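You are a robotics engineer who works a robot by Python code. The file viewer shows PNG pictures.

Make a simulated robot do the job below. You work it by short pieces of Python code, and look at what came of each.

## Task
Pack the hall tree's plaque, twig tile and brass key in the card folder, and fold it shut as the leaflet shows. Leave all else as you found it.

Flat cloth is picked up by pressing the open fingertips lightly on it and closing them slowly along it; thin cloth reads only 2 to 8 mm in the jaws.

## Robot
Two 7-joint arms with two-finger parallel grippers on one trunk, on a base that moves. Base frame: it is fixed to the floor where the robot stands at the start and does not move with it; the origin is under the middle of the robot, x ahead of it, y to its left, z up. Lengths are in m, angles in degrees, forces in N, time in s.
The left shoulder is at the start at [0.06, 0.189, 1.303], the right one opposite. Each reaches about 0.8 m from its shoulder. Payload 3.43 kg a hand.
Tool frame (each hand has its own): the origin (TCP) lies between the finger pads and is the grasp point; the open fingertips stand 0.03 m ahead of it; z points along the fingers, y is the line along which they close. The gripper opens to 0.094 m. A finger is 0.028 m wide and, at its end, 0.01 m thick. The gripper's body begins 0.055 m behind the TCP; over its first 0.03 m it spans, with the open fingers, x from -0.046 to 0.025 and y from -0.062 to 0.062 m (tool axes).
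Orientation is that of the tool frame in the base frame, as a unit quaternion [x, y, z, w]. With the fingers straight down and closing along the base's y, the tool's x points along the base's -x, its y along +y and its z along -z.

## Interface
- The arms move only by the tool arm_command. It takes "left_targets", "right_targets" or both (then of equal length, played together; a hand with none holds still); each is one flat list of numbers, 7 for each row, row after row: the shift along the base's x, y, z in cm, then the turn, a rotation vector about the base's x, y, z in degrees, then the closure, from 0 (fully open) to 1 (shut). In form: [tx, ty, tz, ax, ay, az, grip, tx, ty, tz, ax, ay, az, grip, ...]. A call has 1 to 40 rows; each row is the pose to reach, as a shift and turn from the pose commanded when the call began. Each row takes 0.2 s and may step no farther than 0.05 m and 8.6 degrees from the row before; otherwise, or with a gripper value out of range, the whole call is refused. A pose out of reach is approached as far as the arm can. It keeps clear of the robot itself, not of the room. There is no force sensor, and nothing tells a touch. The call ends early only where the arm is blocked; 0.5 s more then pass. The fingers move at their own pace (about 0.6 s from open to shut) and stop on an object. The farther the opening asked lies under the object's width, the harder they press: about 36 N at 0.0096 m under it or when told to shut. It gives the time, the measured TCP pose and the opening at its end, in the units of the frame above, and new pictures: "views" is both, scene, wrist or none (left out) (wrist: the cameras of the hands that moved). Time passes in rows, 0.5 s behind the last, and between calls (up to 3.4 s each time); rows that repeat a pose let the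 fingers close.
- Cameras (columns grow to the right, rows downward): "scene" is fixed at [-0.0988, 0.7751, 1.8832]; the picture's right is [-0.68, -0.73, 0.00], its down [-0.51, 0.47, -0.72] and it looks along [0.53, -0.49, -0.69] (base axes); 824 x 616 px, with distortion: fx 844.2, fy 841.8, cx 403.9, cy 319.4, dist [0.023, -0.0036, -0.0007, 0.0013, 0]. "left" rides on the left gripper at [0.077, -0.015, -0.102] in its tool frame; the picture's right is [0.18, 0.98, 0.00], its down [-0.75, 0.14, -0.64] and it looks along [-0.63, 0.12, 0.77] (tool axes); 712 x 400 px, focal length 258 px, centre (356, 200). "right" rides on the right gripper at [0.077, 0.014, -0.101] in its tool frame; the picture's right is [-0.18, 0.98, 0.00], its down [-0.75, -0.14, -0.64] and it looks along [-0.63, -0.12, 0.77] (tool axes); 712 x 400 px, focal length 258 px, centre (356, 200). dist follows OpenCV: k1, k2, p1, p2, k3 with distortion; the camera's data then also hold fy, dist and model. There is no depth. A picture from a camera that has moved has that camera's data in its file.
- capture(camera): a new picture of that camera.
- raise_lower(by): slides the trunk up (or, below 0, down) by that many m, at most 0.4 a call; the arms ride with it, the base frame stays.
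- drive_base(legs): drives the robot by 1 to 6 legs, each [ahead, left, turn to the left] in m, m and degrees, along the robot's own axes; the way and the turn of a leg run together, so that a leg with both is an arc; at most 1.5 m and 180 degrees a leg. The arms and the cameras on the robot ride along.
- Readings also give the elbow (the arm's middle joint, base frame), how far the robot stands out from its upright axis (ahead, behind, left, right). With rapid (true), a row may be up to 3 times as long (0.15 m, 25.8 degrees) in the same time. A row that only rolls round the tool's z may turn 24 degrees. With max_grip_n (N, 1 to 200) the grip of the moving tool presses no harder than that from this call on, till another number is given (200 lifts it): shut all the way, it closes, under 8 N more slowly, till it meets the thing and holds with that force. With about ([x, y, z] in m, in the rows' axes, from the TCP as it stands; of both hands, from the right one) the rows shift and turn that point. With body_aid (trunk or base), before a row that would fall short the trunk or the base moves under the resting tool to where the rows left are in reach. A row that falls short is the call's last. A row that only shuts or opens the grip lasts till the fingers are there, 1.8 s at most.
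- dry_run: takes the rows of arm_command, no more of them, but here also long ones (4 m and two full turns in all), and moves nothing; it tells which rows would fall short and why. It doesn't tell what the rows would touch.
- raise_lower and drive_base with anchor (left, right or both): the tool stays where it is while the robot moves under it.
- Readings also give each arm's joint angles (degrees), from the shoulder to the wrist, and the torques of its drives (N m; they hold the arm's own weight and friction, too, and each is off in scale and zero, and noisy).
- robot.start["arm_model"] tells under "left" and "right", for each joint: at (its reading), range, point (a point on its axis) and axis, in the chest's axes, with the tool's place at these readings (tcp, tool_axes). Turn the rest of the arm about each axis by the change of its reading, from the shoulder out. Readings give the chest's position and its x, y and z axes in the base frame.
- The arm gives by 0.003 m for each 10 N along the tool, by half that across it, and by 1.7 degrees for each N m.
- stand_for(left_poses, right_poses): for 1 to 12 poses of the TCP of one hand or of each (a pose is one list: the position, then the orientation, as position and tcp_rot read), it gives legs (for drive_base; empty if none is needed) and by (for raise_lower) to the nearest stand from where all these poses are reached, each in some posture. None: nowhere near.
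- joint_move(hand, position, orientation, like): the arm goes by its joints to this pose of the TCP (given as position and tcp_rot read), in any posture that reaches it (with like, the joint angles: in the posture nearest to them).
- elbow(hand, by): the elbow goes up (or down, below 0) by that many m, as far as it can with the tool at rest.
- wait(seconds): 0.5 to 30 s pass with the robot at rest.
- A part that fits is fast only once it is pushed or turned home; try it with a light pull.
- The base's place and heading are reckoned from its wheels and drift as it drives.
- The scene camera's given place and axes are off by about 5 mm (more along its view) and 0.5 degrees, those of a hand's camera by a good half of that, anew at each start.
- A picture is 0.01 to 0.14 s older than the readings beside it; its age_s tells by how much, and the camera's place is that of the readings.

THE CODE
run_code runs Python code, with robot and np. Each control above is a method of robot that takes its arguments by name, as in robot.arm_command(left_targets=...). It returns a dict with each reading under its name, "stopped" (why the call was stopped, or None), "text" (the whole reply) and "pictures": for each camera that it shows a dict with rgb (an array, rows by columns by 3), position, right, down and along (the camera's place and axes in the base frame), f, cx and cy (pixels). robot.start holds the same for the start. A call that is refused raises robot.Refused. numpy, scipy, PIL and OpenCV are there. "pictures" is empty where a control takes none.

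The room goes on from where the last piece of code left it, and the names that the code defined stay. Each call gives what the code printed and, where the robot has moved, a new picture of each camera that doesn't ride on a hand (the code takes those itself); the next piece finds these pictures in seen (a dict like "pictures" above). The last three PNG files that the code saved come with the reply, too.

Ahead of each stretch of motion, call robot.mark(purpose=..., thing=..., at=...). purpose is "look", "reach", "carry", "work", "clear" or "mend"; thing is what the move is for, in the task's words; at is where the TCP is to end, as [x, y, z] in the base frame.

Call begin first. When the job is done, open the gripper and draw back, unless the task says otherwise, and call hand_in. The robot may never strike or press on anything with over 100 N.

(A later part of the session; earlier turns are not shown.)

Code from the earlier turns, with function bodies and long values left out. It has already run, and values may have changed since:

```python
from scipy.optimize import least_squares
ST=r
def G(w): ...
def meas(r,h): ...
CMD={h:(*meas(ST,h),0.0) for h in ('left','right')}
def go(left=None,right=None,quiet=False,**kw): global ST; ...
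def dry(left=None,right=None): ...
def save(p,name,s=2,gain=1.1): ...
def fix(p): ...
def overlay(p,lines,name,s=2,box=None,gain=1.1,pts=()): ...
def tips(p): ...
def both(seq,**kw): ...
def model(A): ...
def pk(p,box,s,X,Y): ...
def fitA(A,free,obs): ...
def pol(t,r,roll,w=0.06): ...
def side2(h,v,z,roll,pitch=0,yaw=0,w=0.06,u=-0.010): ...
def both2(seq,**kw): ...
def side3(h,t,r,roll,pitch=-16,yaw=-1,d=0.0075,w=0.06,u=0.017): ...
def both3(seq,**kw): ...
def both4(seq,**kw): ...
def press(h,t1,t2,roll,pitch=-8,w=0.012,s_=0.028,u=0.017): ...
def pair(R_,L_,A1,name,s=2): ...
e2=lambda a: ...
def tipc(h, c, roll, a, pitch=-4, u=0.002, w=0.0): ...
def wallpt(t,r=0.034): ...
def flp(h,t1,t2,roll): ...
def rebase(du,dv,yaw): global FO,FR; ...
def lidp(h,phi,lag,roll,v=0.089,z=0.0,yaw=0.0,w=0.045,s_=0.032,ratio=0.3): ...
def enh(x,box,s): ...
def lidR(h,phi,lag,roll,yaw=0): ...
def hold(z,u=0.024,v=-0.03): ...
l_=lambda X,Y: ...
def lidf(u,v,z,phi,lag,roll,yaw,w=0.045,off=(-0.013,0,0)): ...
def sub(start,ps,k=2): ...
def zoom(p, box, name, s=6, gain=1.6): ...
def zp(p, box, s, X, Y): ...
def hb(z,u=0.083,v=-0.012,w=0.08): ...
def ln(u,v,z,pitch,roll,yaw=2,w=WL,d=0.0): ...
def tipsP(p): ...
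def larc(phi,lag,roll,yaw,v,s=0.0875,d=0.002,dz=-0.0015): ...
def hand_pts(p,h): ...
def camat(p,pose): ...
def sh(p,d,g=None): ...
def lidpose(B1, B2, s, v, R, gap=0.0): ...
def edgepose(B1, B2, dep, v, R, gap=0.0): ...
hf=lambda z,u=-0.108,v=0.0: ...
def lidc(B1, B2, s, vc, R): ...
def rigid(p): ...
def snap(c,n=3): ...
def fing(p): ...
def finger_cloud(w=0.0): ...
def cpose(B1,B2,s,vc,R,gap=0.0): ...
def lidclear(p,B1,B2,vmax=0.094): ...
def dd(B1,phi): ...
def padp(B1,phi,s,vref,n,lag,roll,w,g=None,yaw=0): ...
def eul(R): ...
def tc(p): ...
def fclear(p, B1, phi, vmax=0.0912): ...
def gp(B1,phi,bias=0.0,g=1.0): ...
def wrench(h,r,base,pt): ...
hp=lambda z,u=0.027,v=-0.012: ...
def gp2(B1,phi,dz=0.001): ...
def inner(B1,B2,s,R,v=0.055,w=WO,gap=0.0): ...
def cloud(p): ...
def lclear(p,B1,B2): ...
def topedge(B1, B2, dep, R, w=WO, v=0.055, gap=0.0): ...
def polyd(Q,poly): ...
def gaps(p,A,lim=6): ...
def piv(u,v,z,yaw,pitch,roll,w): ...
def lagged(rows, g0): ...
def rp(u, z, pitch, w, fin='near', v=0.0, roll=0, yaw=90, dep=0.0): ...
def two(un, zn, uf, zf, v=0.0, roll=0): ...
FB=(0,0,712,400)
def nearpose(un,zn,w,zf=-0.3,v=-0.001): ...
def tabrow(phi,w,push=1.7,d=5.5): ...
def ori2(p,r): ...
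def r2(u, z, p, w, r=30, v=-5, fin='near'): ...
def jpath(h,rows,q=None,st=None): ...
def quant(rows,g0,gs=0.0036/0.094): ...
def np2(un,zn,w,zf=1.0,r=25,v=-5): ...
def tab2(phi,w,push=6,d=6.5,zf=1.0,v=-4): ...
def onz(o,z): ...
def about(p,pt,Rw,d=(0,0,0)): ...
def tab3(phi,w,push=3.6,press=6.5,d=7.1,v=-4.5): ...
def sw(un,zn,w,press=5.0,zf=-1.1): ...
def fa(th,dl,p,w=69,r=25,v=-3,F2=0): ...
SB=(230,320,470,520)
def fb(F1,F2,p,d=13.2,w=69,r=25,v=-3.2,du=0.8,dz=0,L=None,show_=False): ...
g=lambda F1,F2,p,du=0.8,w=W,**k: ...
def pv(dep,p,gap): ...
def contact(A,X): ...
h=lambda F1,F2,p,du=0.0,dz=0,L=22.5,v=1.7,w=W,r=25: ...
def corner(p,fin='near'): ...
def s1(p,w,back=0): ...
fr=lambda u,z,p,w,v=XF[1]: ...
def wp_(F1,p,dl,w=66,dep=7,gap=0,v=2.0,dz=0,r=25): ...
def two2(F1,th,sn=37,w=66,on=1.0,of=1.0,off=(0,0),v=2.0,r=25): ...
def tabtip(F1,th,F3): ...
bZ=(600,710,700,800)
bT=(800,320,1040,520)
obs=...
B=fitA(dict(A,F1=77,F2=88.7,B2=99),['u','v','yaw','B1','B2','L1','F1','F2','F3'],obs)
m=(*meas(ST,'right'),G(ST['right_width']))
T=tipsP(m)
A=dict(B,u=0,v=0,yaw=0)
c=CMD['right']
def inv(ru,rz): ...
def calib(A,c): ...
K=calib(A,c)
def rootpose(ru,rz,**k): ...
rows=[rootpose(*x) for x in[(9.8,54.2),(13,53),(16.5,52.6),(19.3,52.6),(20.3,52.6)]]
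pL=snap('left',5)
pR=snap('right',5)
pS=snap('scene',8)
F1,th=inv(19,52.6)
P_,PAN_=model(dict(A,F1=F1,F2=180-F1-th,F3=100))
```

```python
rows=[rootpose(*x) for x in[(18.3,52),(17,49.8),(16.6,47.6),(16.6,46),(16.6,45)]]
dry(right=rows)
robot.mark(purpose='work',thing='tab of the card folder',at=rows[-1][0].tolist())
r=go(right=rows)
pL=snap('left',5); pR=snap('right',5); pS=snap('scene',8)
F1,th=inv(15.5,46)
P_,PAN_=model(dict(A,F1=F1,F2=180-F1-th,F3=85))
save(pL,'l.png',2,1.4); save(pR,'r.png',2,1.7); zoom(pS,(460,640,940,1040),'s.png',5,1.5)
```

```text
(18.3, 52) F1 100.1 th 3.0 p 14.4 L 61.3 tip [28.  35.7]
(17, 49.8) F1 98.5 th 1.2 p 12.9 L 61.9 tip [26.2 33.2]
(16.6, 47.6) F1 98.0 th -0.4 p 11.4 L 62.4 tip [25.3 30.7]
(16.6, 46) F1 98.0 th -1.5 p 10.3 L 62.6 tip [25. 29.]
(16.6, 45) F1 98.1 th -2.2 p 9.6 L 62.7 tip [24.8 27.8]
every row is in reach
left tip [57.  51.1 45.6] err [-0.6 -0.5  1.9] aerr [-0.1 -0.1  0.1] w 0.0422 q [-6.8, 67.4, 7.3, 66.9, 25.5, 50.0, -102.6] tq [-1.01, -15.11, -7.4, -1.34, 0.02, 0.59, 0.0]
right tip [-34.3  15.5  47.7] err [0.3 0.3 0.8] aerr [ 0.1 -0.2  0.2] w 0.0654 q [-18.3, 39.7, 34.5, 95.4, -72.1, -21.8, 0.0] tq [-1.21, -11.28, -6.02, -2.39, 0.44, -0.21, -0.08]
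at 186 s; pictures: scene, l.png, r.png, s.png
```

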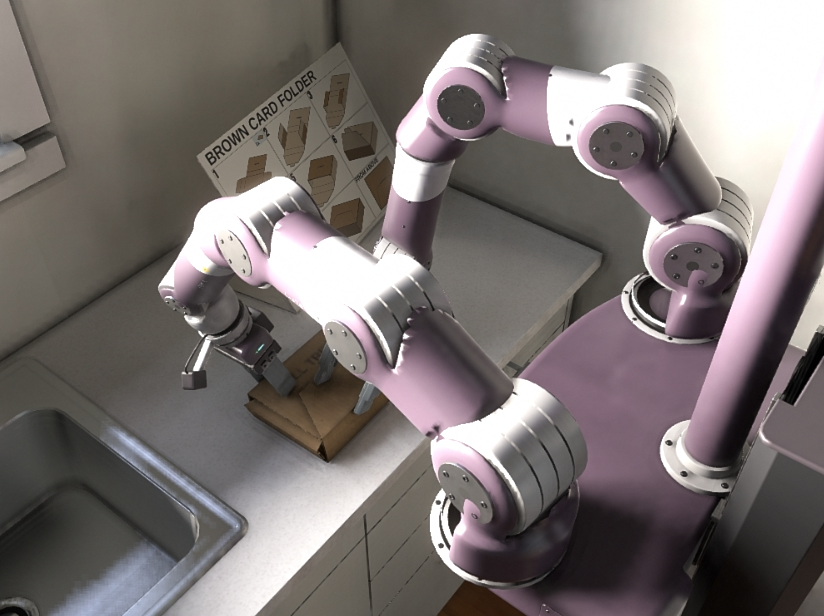

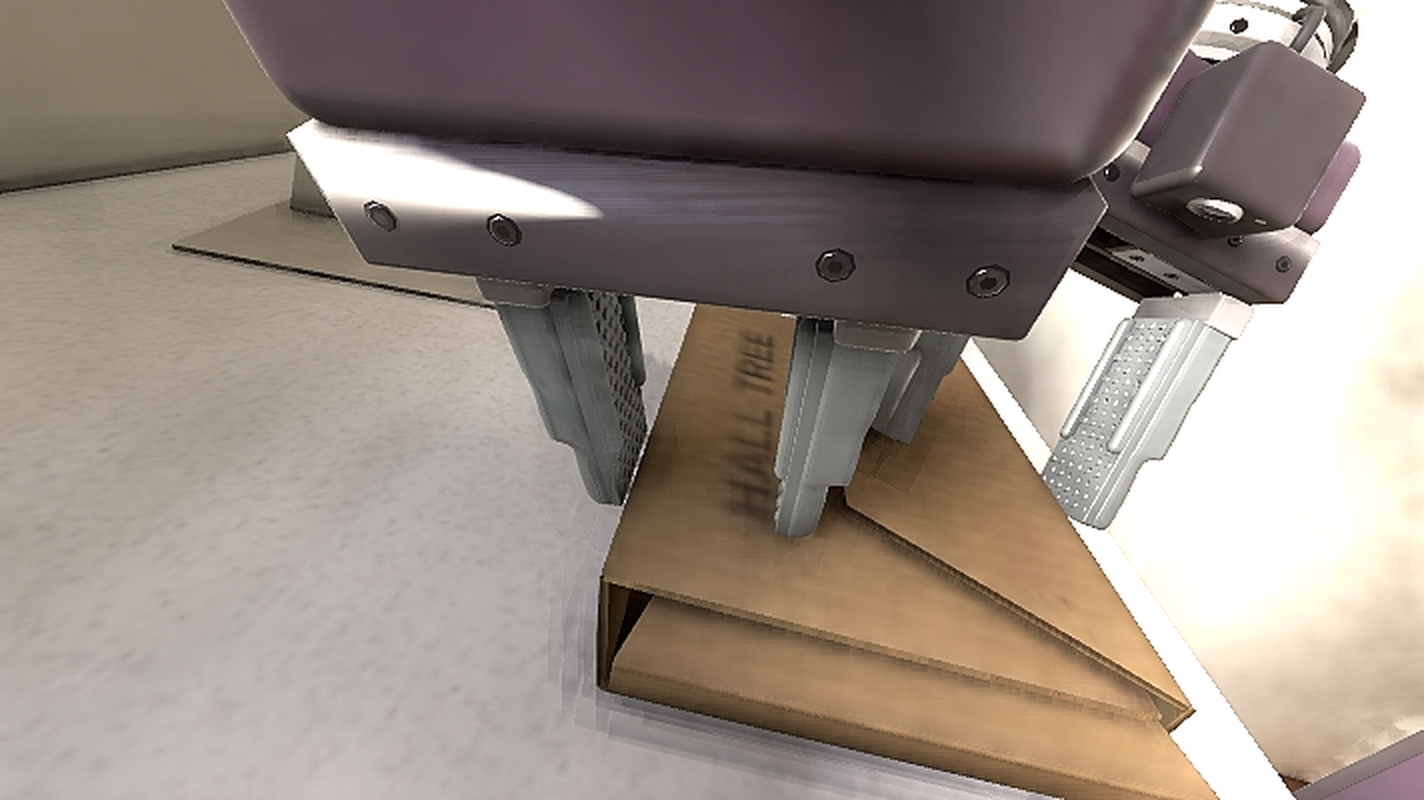

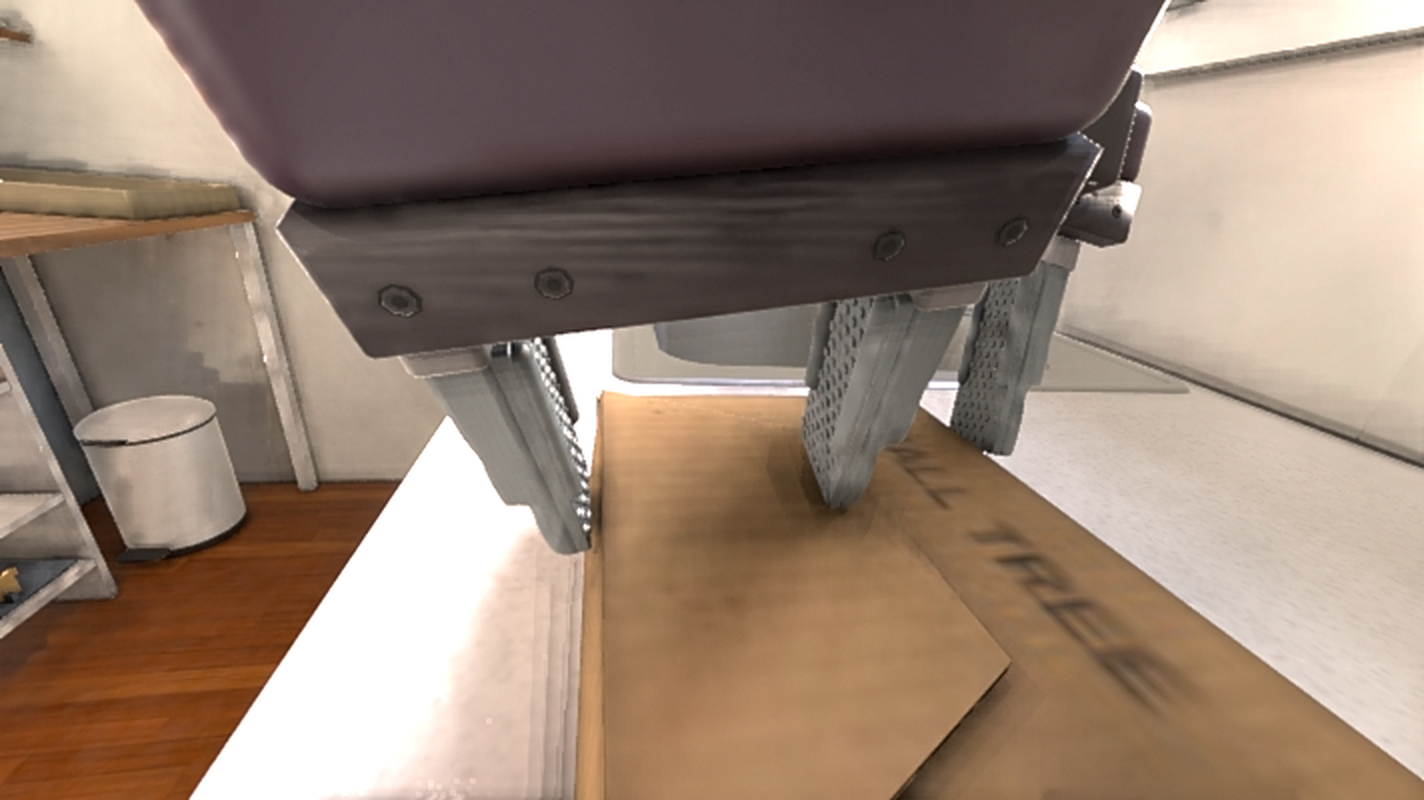

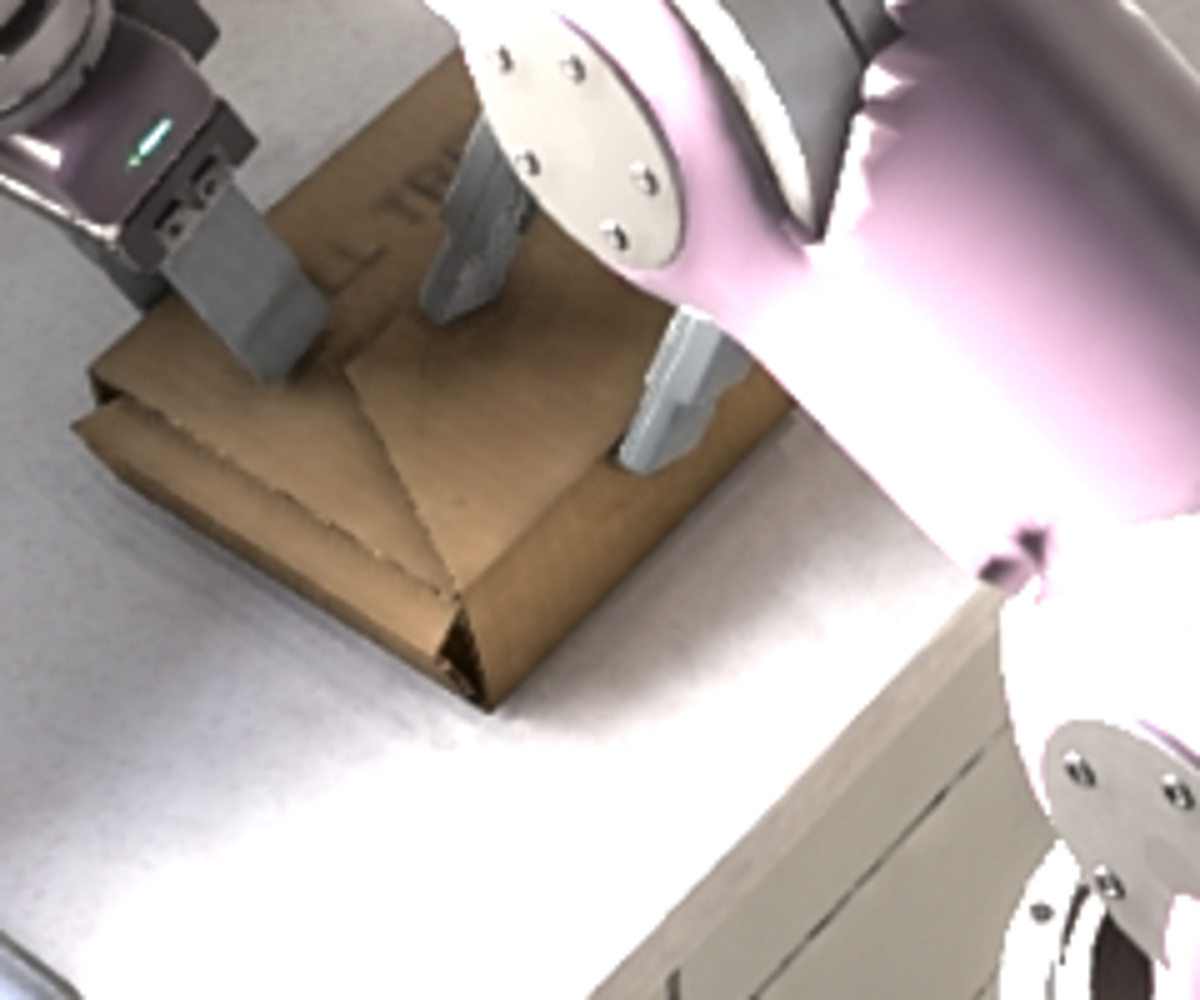

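```python
bT=(780,440,1020,640); zoom(pL,bT,'b.png',10,2.0); bQ=(1080,620,1280,800); zoom(pL,bQ,'c.png',10,1.5); bR=(880,560,1120,760); zoom(pR,bR,'a.png',10,2.4)
```

```text
at 186 s; pictures: b.png, c.png, a.png
```

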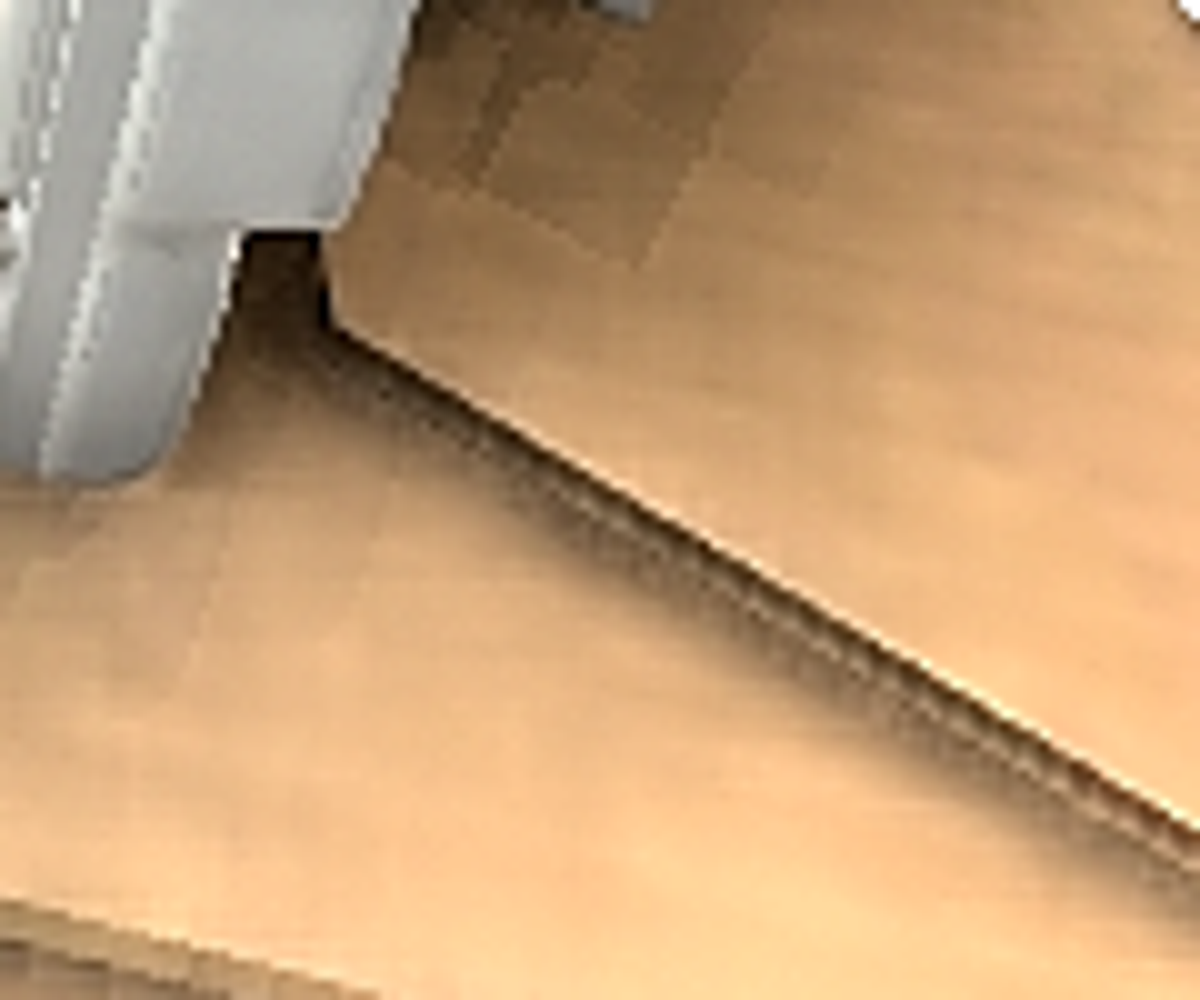

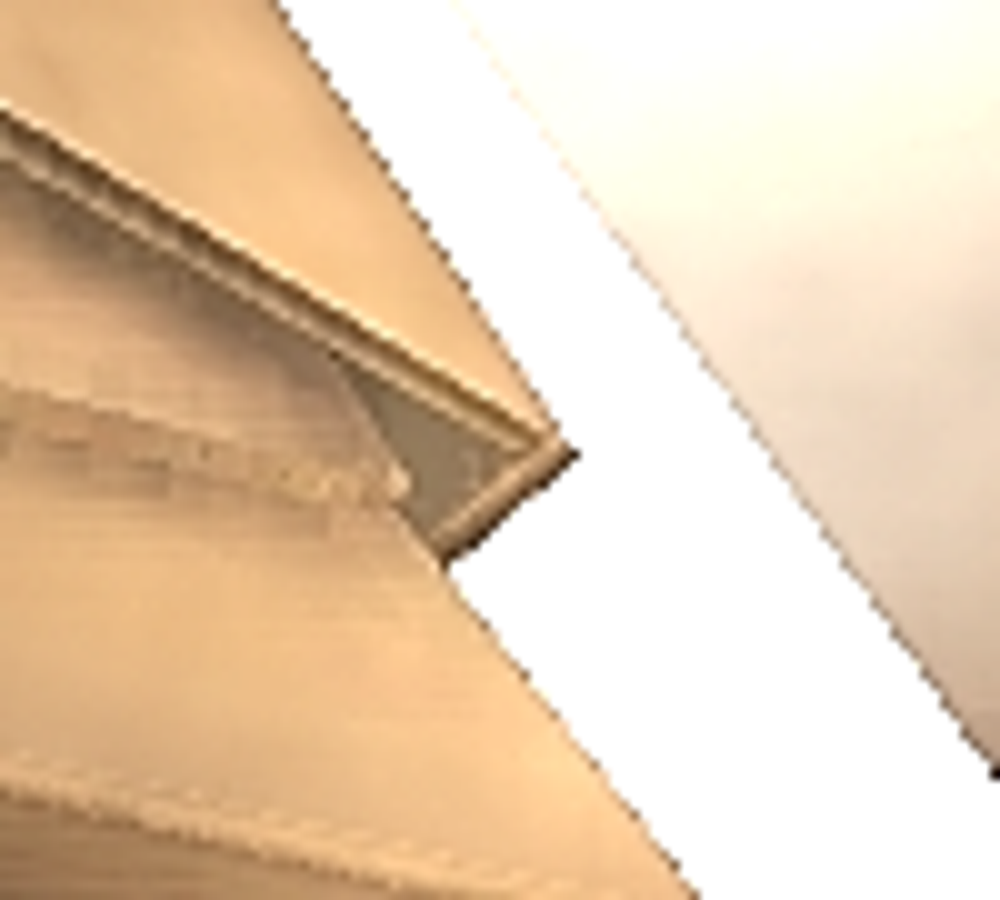

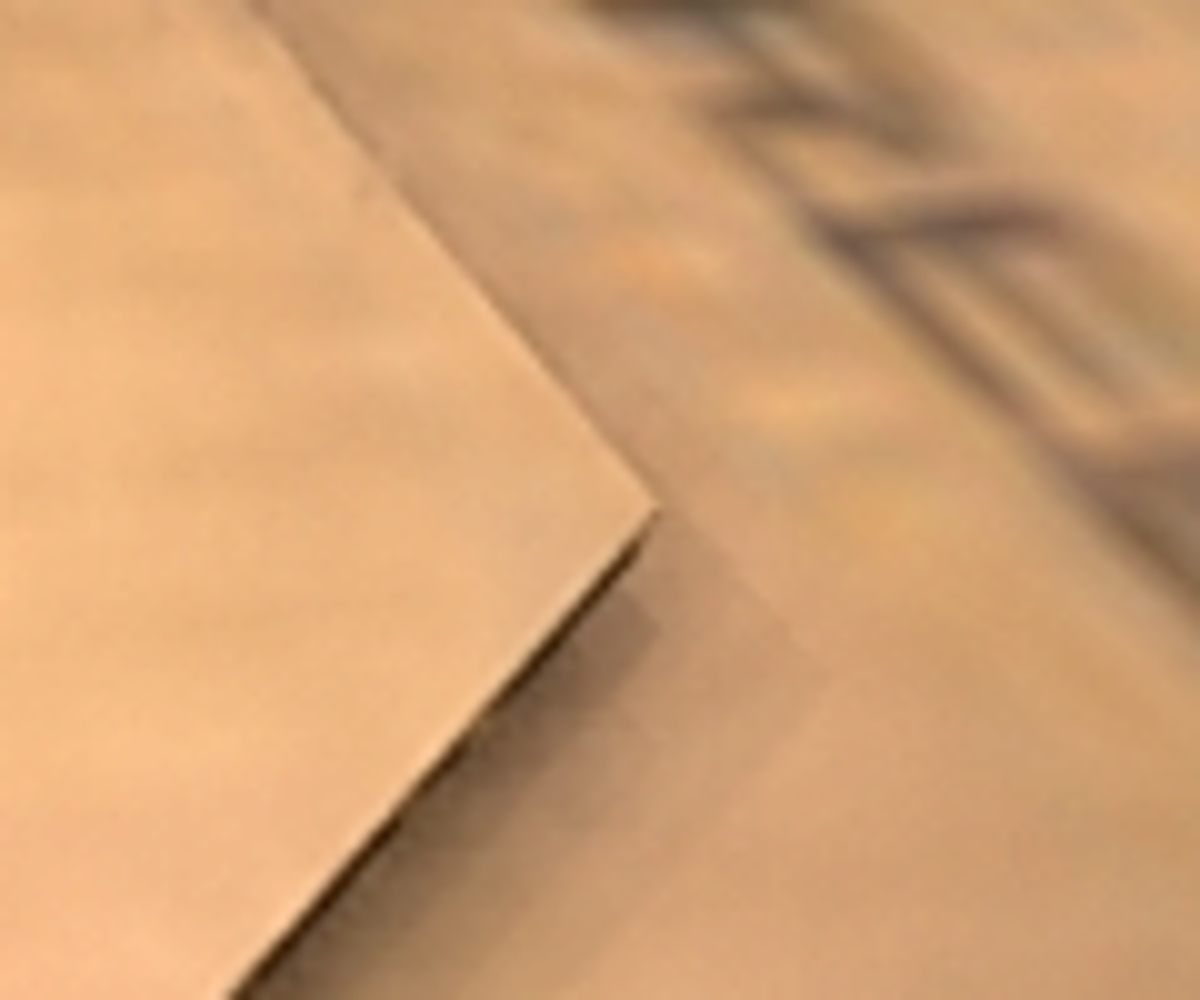

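```python
bS=(460,640,940,1040)
obs=[('F2l',zp(pS,bS,5,347,369)),('B1l',zp(pS,bS,5,90,368)),('L1b',zp(pS,bS,5,73,426)),('L1f',zp(pS,bS,5,434,657)),('F0l',zp(pS,bS,5,488,712)),
('F2r',zp(pR,bR,10,655,522)),
('B0l',pk(pL,FB,2,602,687)),('B1l',pk(pL,FB,2,604,579)),('L1b',pk(pL,FB,2,613,662)),('F2l',zp(pL,bT,10,333,338)),('B2l',zp(pL,bQ,10,407,492))]
F1,th=inv(15.5,46)
B=fitA(dict(A,F1=F1,F2=180-F1-th,F3=85),['u','v','yaw','B1','B2','L1','F1','F2'],obs)
P_,PAN_=model(B); print({k:(P_[k]*1000).round(1) for k in['T0l','T0r','F1l','B2l','B1l','S0l','S1l','S0r']})
m=(*meas(ST,'right'),G(ST['right_width'])); T=tipsP(m); print(T.round(1)[4:]); print('L,off',[contact(B,t) for t in T[4:]])
print(tipsP((*meas(ST,'left'),G(ST['left_width']))).round(1)[4:])
overlay(pL,PAN_,'l.png',gain=1.4)
```

```text
{'u': 2.1, 'v': -0.9, 'yaw': 1.1, 'B1': 83.2, 'B2': 96.9, 'L1': 70.3, 'F1': 94.9, 'F2': 84.1} res [-0.5 -0.2 -0.1 -0.5  0.4 -0.7  0.3 -0.1 -0.2  0.2 -1.6 -1.7  0.3  0.2
  1.4 -0.2 -0.2 -0.3 -2.2  0.2 -1.2 -1.7]
{'T0l': array([15.6, 20.7, 49.8]), 'T0r': array([ 16.4, -21.9,  49.8]), 'F1l': array([-66.3,  89. ,  48.4]), 'B2l': array([-60.1,  89.1,  44.4]), 'B1l': array([76.7, 91.7, 44.7]), 'S0l': array([18. , 22.6, 44.6]), 'S1l': array([12. , 22.5, 44.6]), 'S0r': array([ 18.9, -23.8,  44.6])}
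[[ -1.    2.9  47.4]
 [  6.4   2.9  48.7]
 [-65.5   2.8  36.3]
 [-72.9   2.8  35. ]]
L,off [(np.float64(63.5), np.float64(-2.1)), (np.float64(70.9), np.float64(-1.0)), (np.float64(-1.1), np.float64(-12.1)), (np.float64(-8.5), np.float64(-13.2))]
[[36.  65.3 45. ]
 [28.7 65.6 46.3]
 [77.5 63.5 37.5]
 [84.9 63.2 36.2]]
at 186 s; pictures: l.png
```

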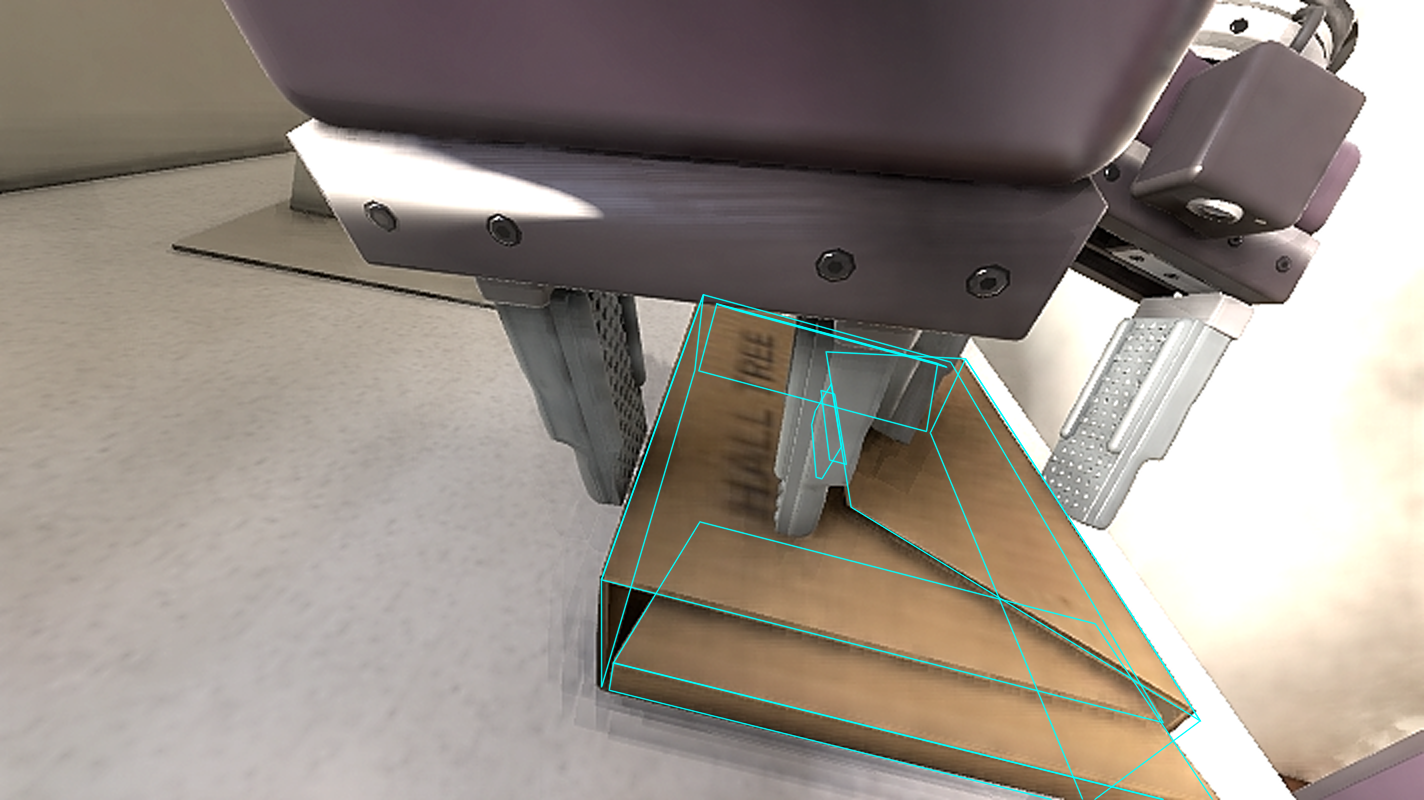

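```python
pL0,pR0=pL,pR
rows=[rootpose(*x) for x in[(16.6,43.3),(16.6,41.5)]]
robot.mark(purpose='work',thing='tab of the card folder',at=rows[-1][0].tolist())
r=go(right=rows)
pL=snap('left',5); pR=snap('right',5); pS=snap('scene',8)
zoom(pL,bT,'b.png',10,2.0); zoom(pL,bQ,'c.png',10,1.5); save(pL,'l.png',2,1.4)
m=(*meas(ST,'right'),G(ST['right_width'])); T=tipsP(m); print(T.round(1)[4:])
```

```text
(16.6, 43.3) F1 98.2 th -3.4 p 8.4 L 63.0 tip [24.4 26. ]
(16.6, 41.5) F1 98.3 th -4.7 p 7.2 L 63.2 tip [24. 24.]
left tip [58.2 52.6 45.1] err [0.5 1.1 1.4] aerr [-0.3 -0.2  0.2] w 0.042 q [-6.8, 67.5, 7.3, 66.8, 25.6, 49.8, -102.7] tq [-0.72, -15.23, -7.35, -1.2, -0.08, 0.99, -0.02]
right tip [-34.1  14.6  48.7] err [-0.2 -0.6  3.1] aerr [ 0.2 -0.3 -0.2] w 0.0653 q [-17.7, 43.0, 29.1, 97.0, -79.2, -22.1, 7.6] tq [0.56, -10.22, -6.06, -2.18, 0.46, 0.81, 0.06]
[[ -1.    1.9  47. ]
 [  6.4   1.8  48. ]
 [-65.8   2.1  38.5]
 [-73.2   2.1  37.6]]
at 187 s; pictures: scene, b.png, c.png, l.png
```

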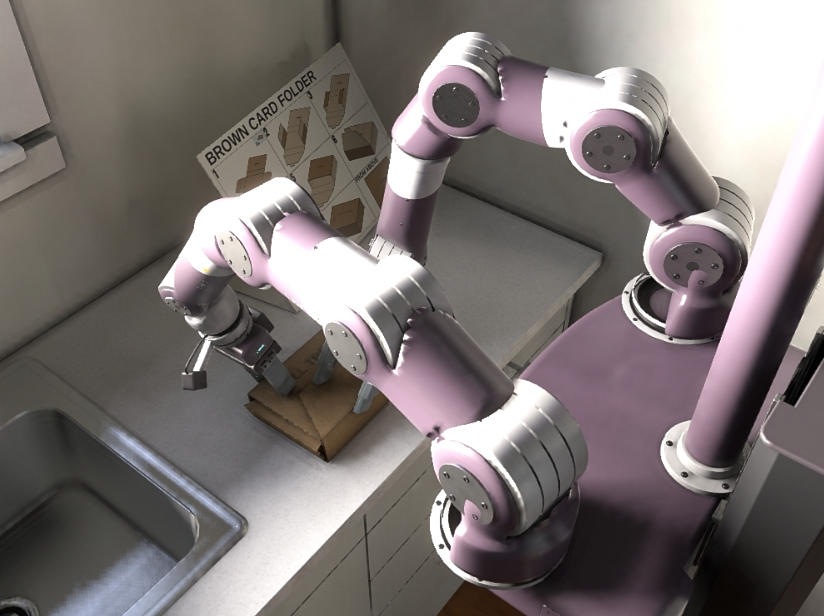

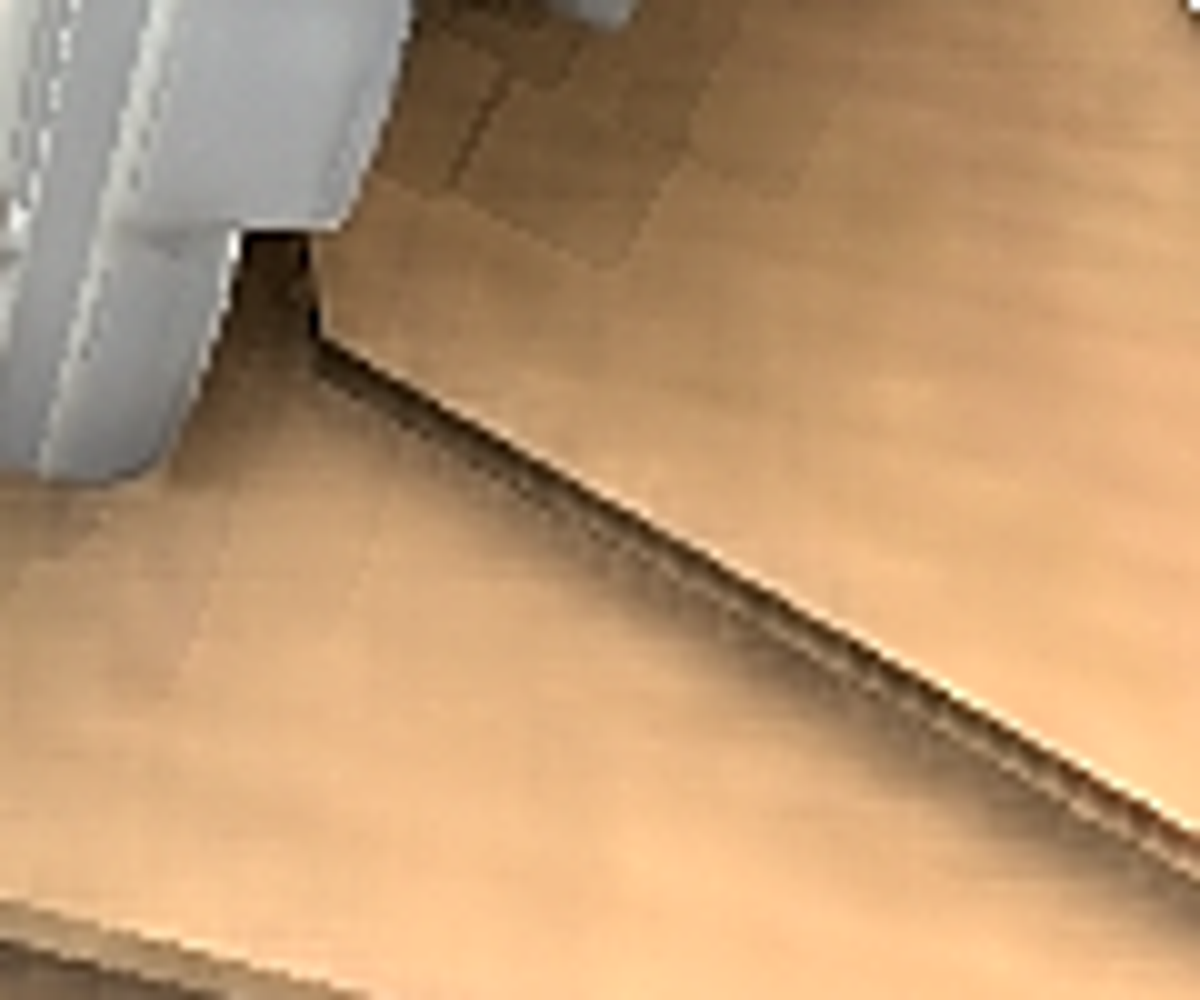

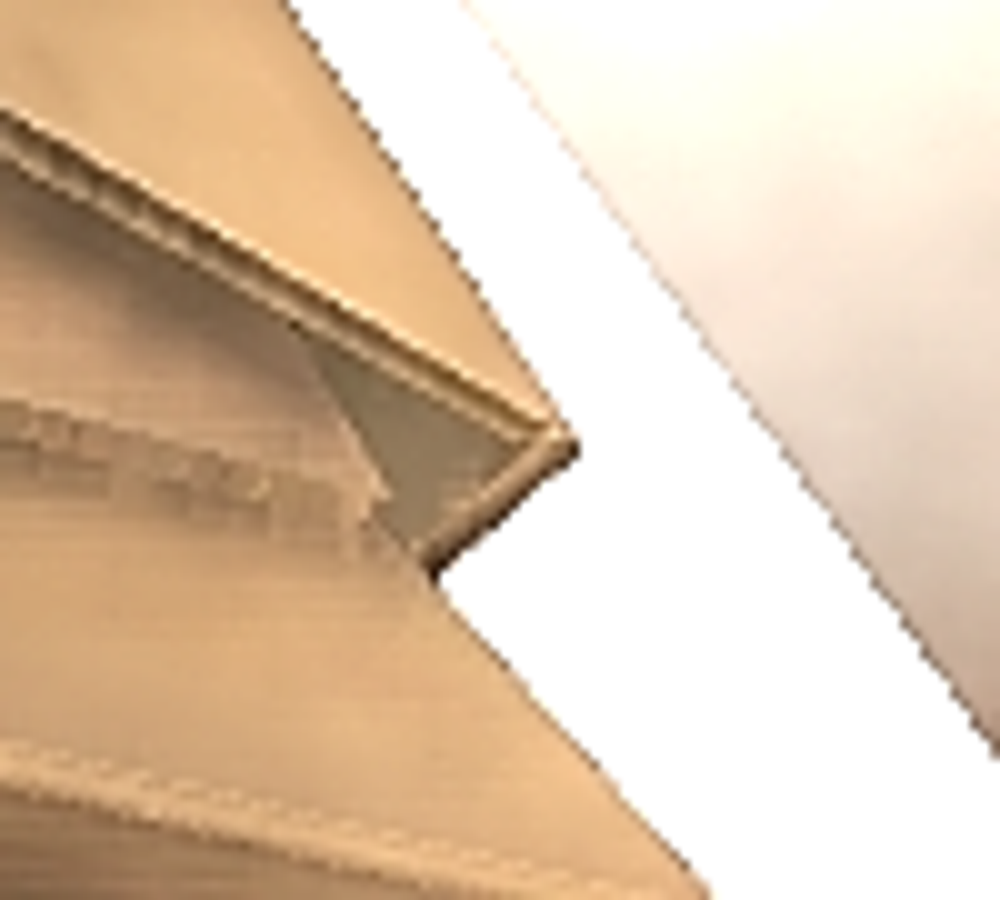

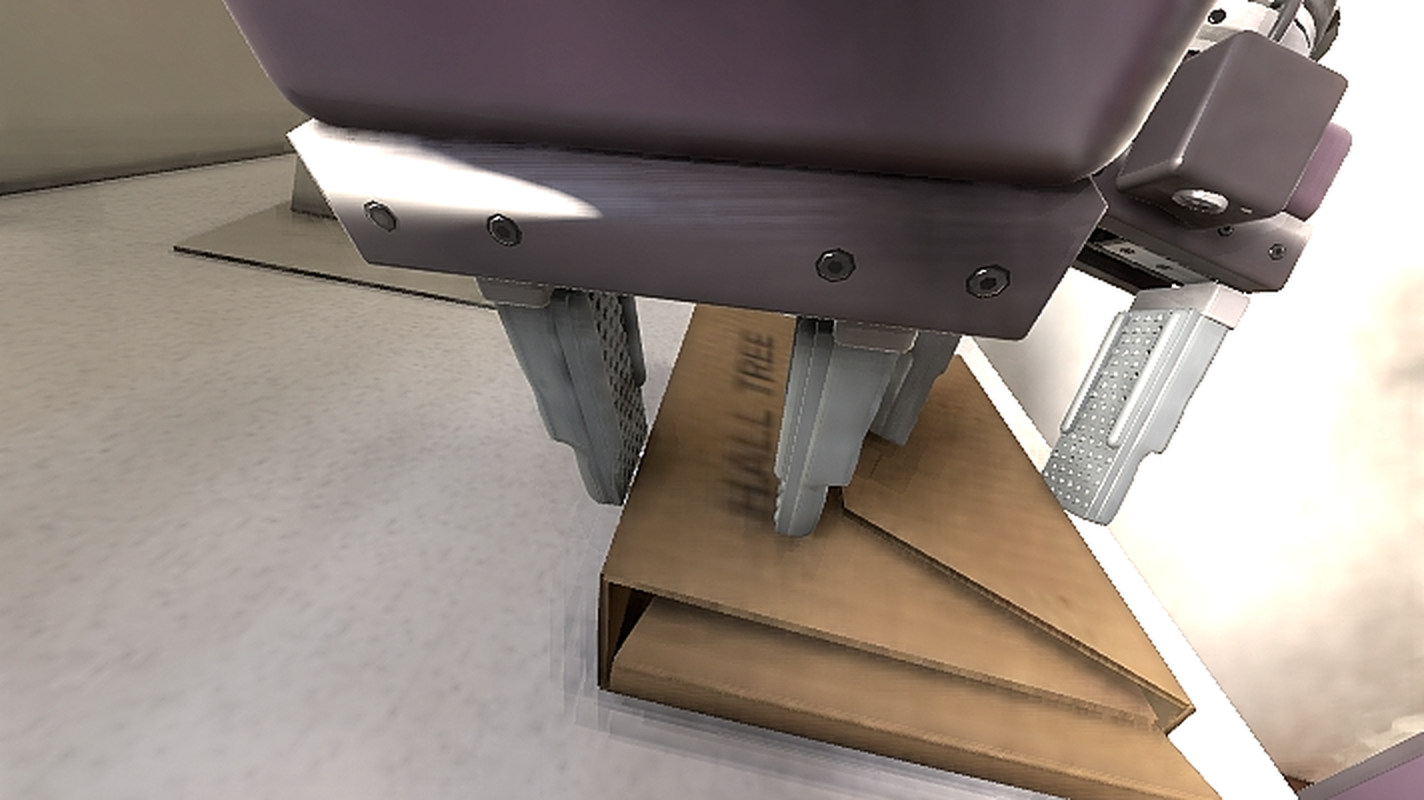

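```python
c=CMD['right']
p1=rootpose(16.6,45.3); XF=corner(p1,'far'); print(XF)
f2=lambda dz,w,du=0: r2(XF[0]+du,XF[2]+dz,9.5,w,25,XF[1],'far')
rows=lagged([p1,f2(0.3,70),f2(0.8,75,-0.5),f2(2.2,75,-1),f2(4,75,-1),f2(6,75,-1)],c[2])
robot.mark(purpose='clear',thing='tab of the card folder',at=rows[-1][0].tolist())
r=go(right=rows)
pL=snap('left',5); pR=snap('right',5); pS=snap('scene',8)
zoom(pL,bT,'b.png',10,2.0); save(pR,'r.png',2,1.7); save(pL,'l.png',2,1.4)
m=(*meas(ST,'right'),G(ST['right_width'])); T=tipsP(m); print(T.round(1)[4:])
```

```text
(16.6, 45.3) F1 98.1 th -2.0 p 9.8 L 62.7 tip [24.8 28.2]
[-1.24997942  2.91921946 46.96697067]
left tip [57.7 52.6 45. ] err [0.2 1.  1.3] aerr [-0.2  0.2  0. ] w 0.042 q [-6.8, 67.4, 7.4, 67.0, 25.5, 50.0, -102.7] tq [-0.46, -15.75, -8.32, -2.52, 0.14, 0.33, 0.0]
right tip [-41.6  15.5  53.7] err [-1.4  0.3  1.3] aerr [ 0.1  0.  -0. ] w 0.0755 q [-18.7, 38.1, 35.6, 96.4, -70.3, -22.0, -1.2] tq [-0.93, -12.25, -7.13, -1.89, 0.21, -0.6, -0.05]
[[ -3.4   2.8  54.1]
 [  4.    2.8  55.3]
 [-77.8   2.8  41.6]
 [-85.2   2.9  40.4]]
at 188 s; pictures: scene, b.png, r.png, l.png
```

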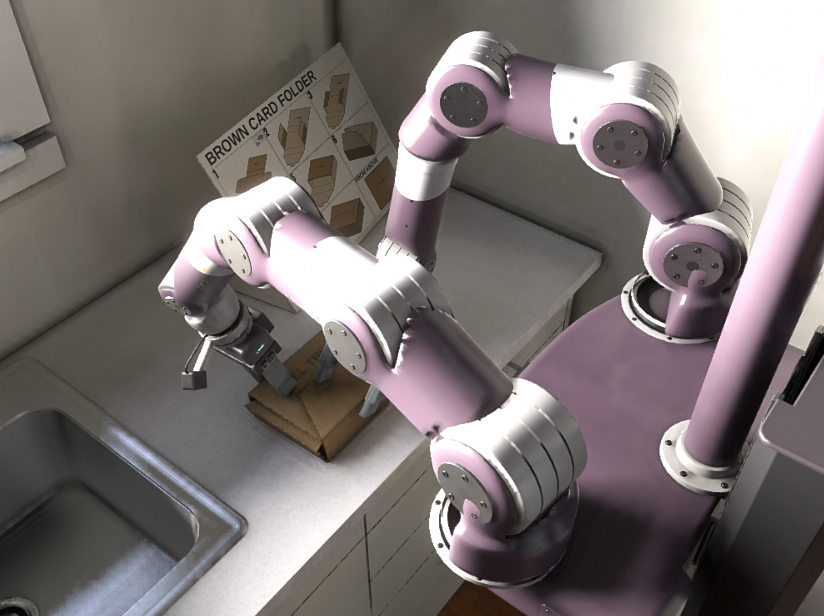

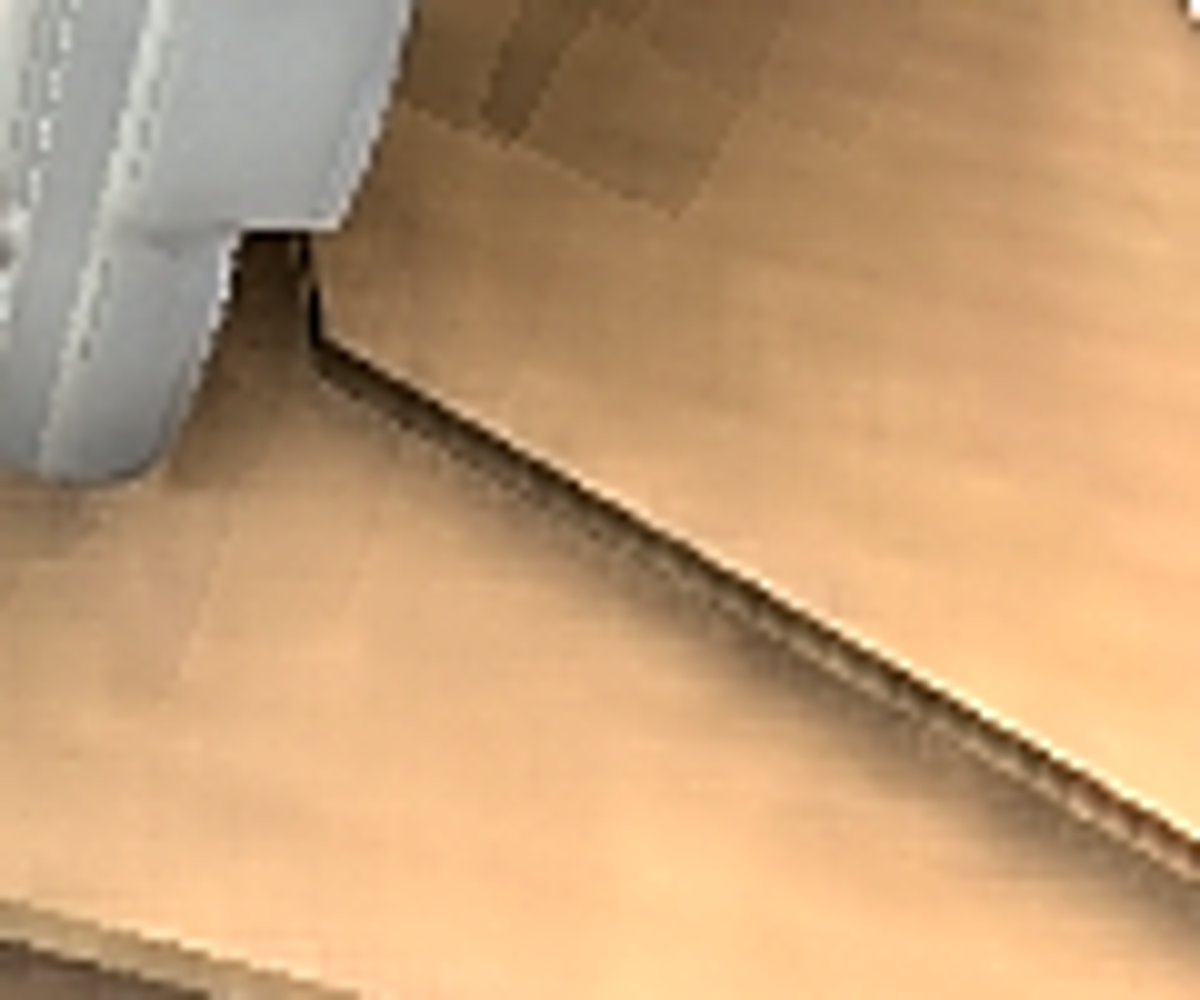

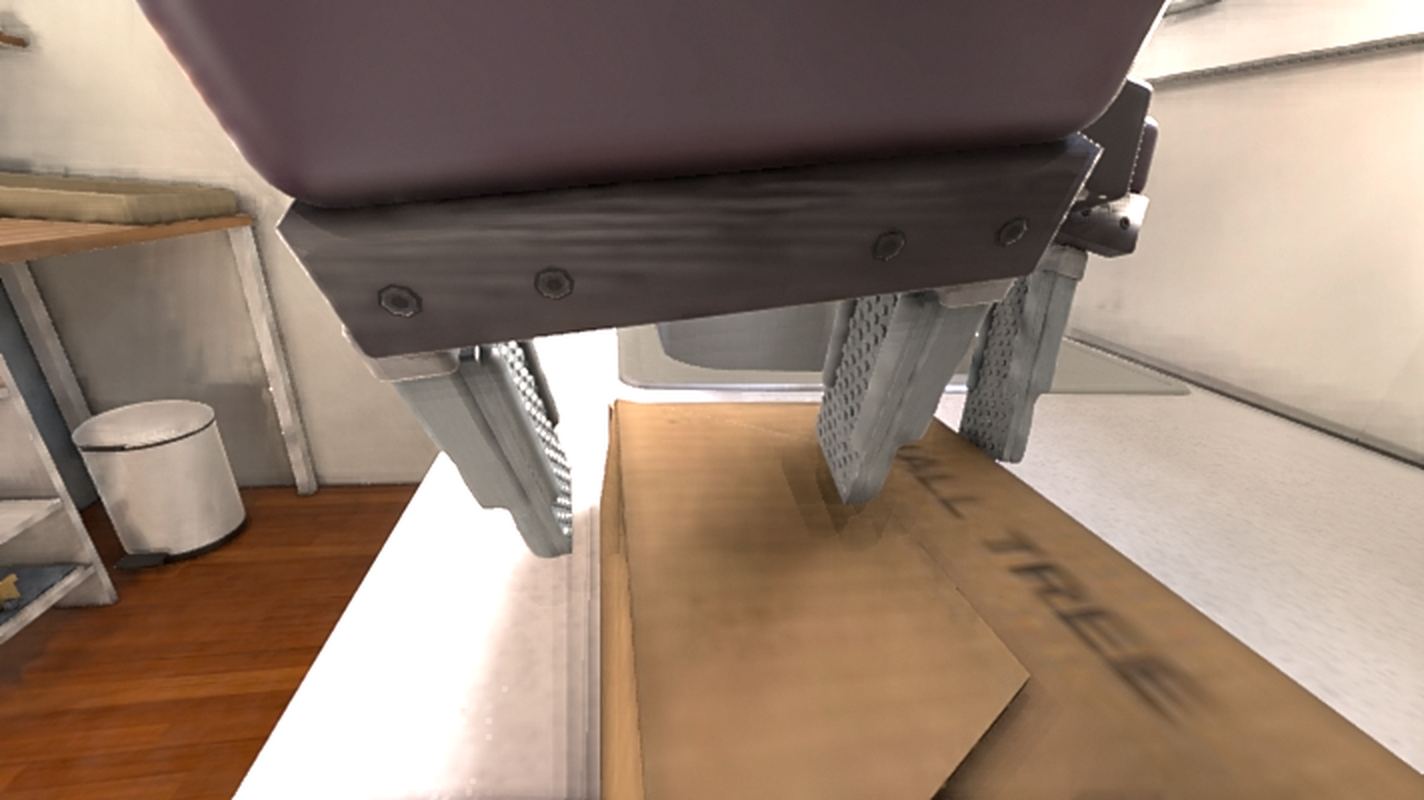

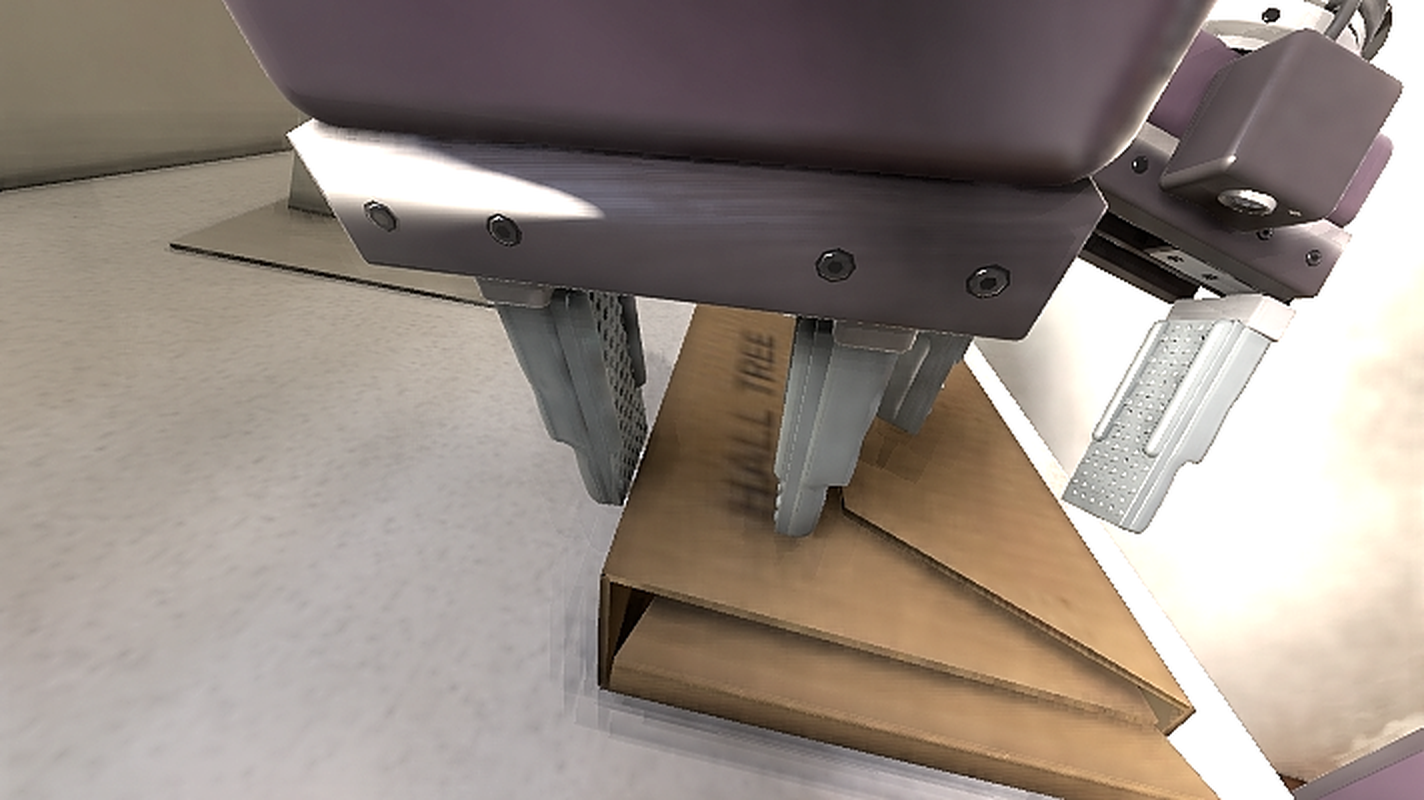

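```python
cl=CMD['left']; c=CMD['right']
Rr=[f2(2,75,-0.5),f2(-1.5,75,0),f2(-2.5,75,0)]+[f2(-2.5,75,-d) for d in(1.5,3.5,5.5,7)]
Ll=[cl]*3+[sh(cl,(-d/1000,0,0)) for d in(2,4.3,6.5,8)]
robot.mark(purpose='work',thing='card folder',at=Rr[-1][0].tolist())
r=go(left=Ll,right=Rr)
pL=snap('left',5); pR=snap('right',5); pS=snap('scene',8)
P_,PAN_=model(dict(B,B1=91,B2=90,F1=87,F2=94.5))
overlay(pL,PAN_,'l.png',gain=1.4); save(pR,'r.png',2,1.7); zoom(pS,bS,'s.png',5,1.5)
```

```text
left tip [50.1 51.2 45.6] err [ 0.4 -0.4  1.9] aerr [-0.1 -0.2  0.2] w 0.0421 q [-7.0, 65.7, 8.5, 69.2, 26.2, 48.1, -103.5] tq [-0.43, -14.67, -6.98, -1.31, 0.02, 0.99, -0.02]
right tip [-44.9  13.8  47. ] err [ 0.9 -1.4  3. ] aerr [ 0.3 -0.7 -0.3] w 0.0756 q [-19.0, 37.2, 39.0, 95.0, -66.0, -22.4, -5.3] tq [-2.03, -9.66, -4.59, -1.02, 0.25, -0.15, -0.03]
at 190 s; pictures: scene, l.png, r.png, s.png
```

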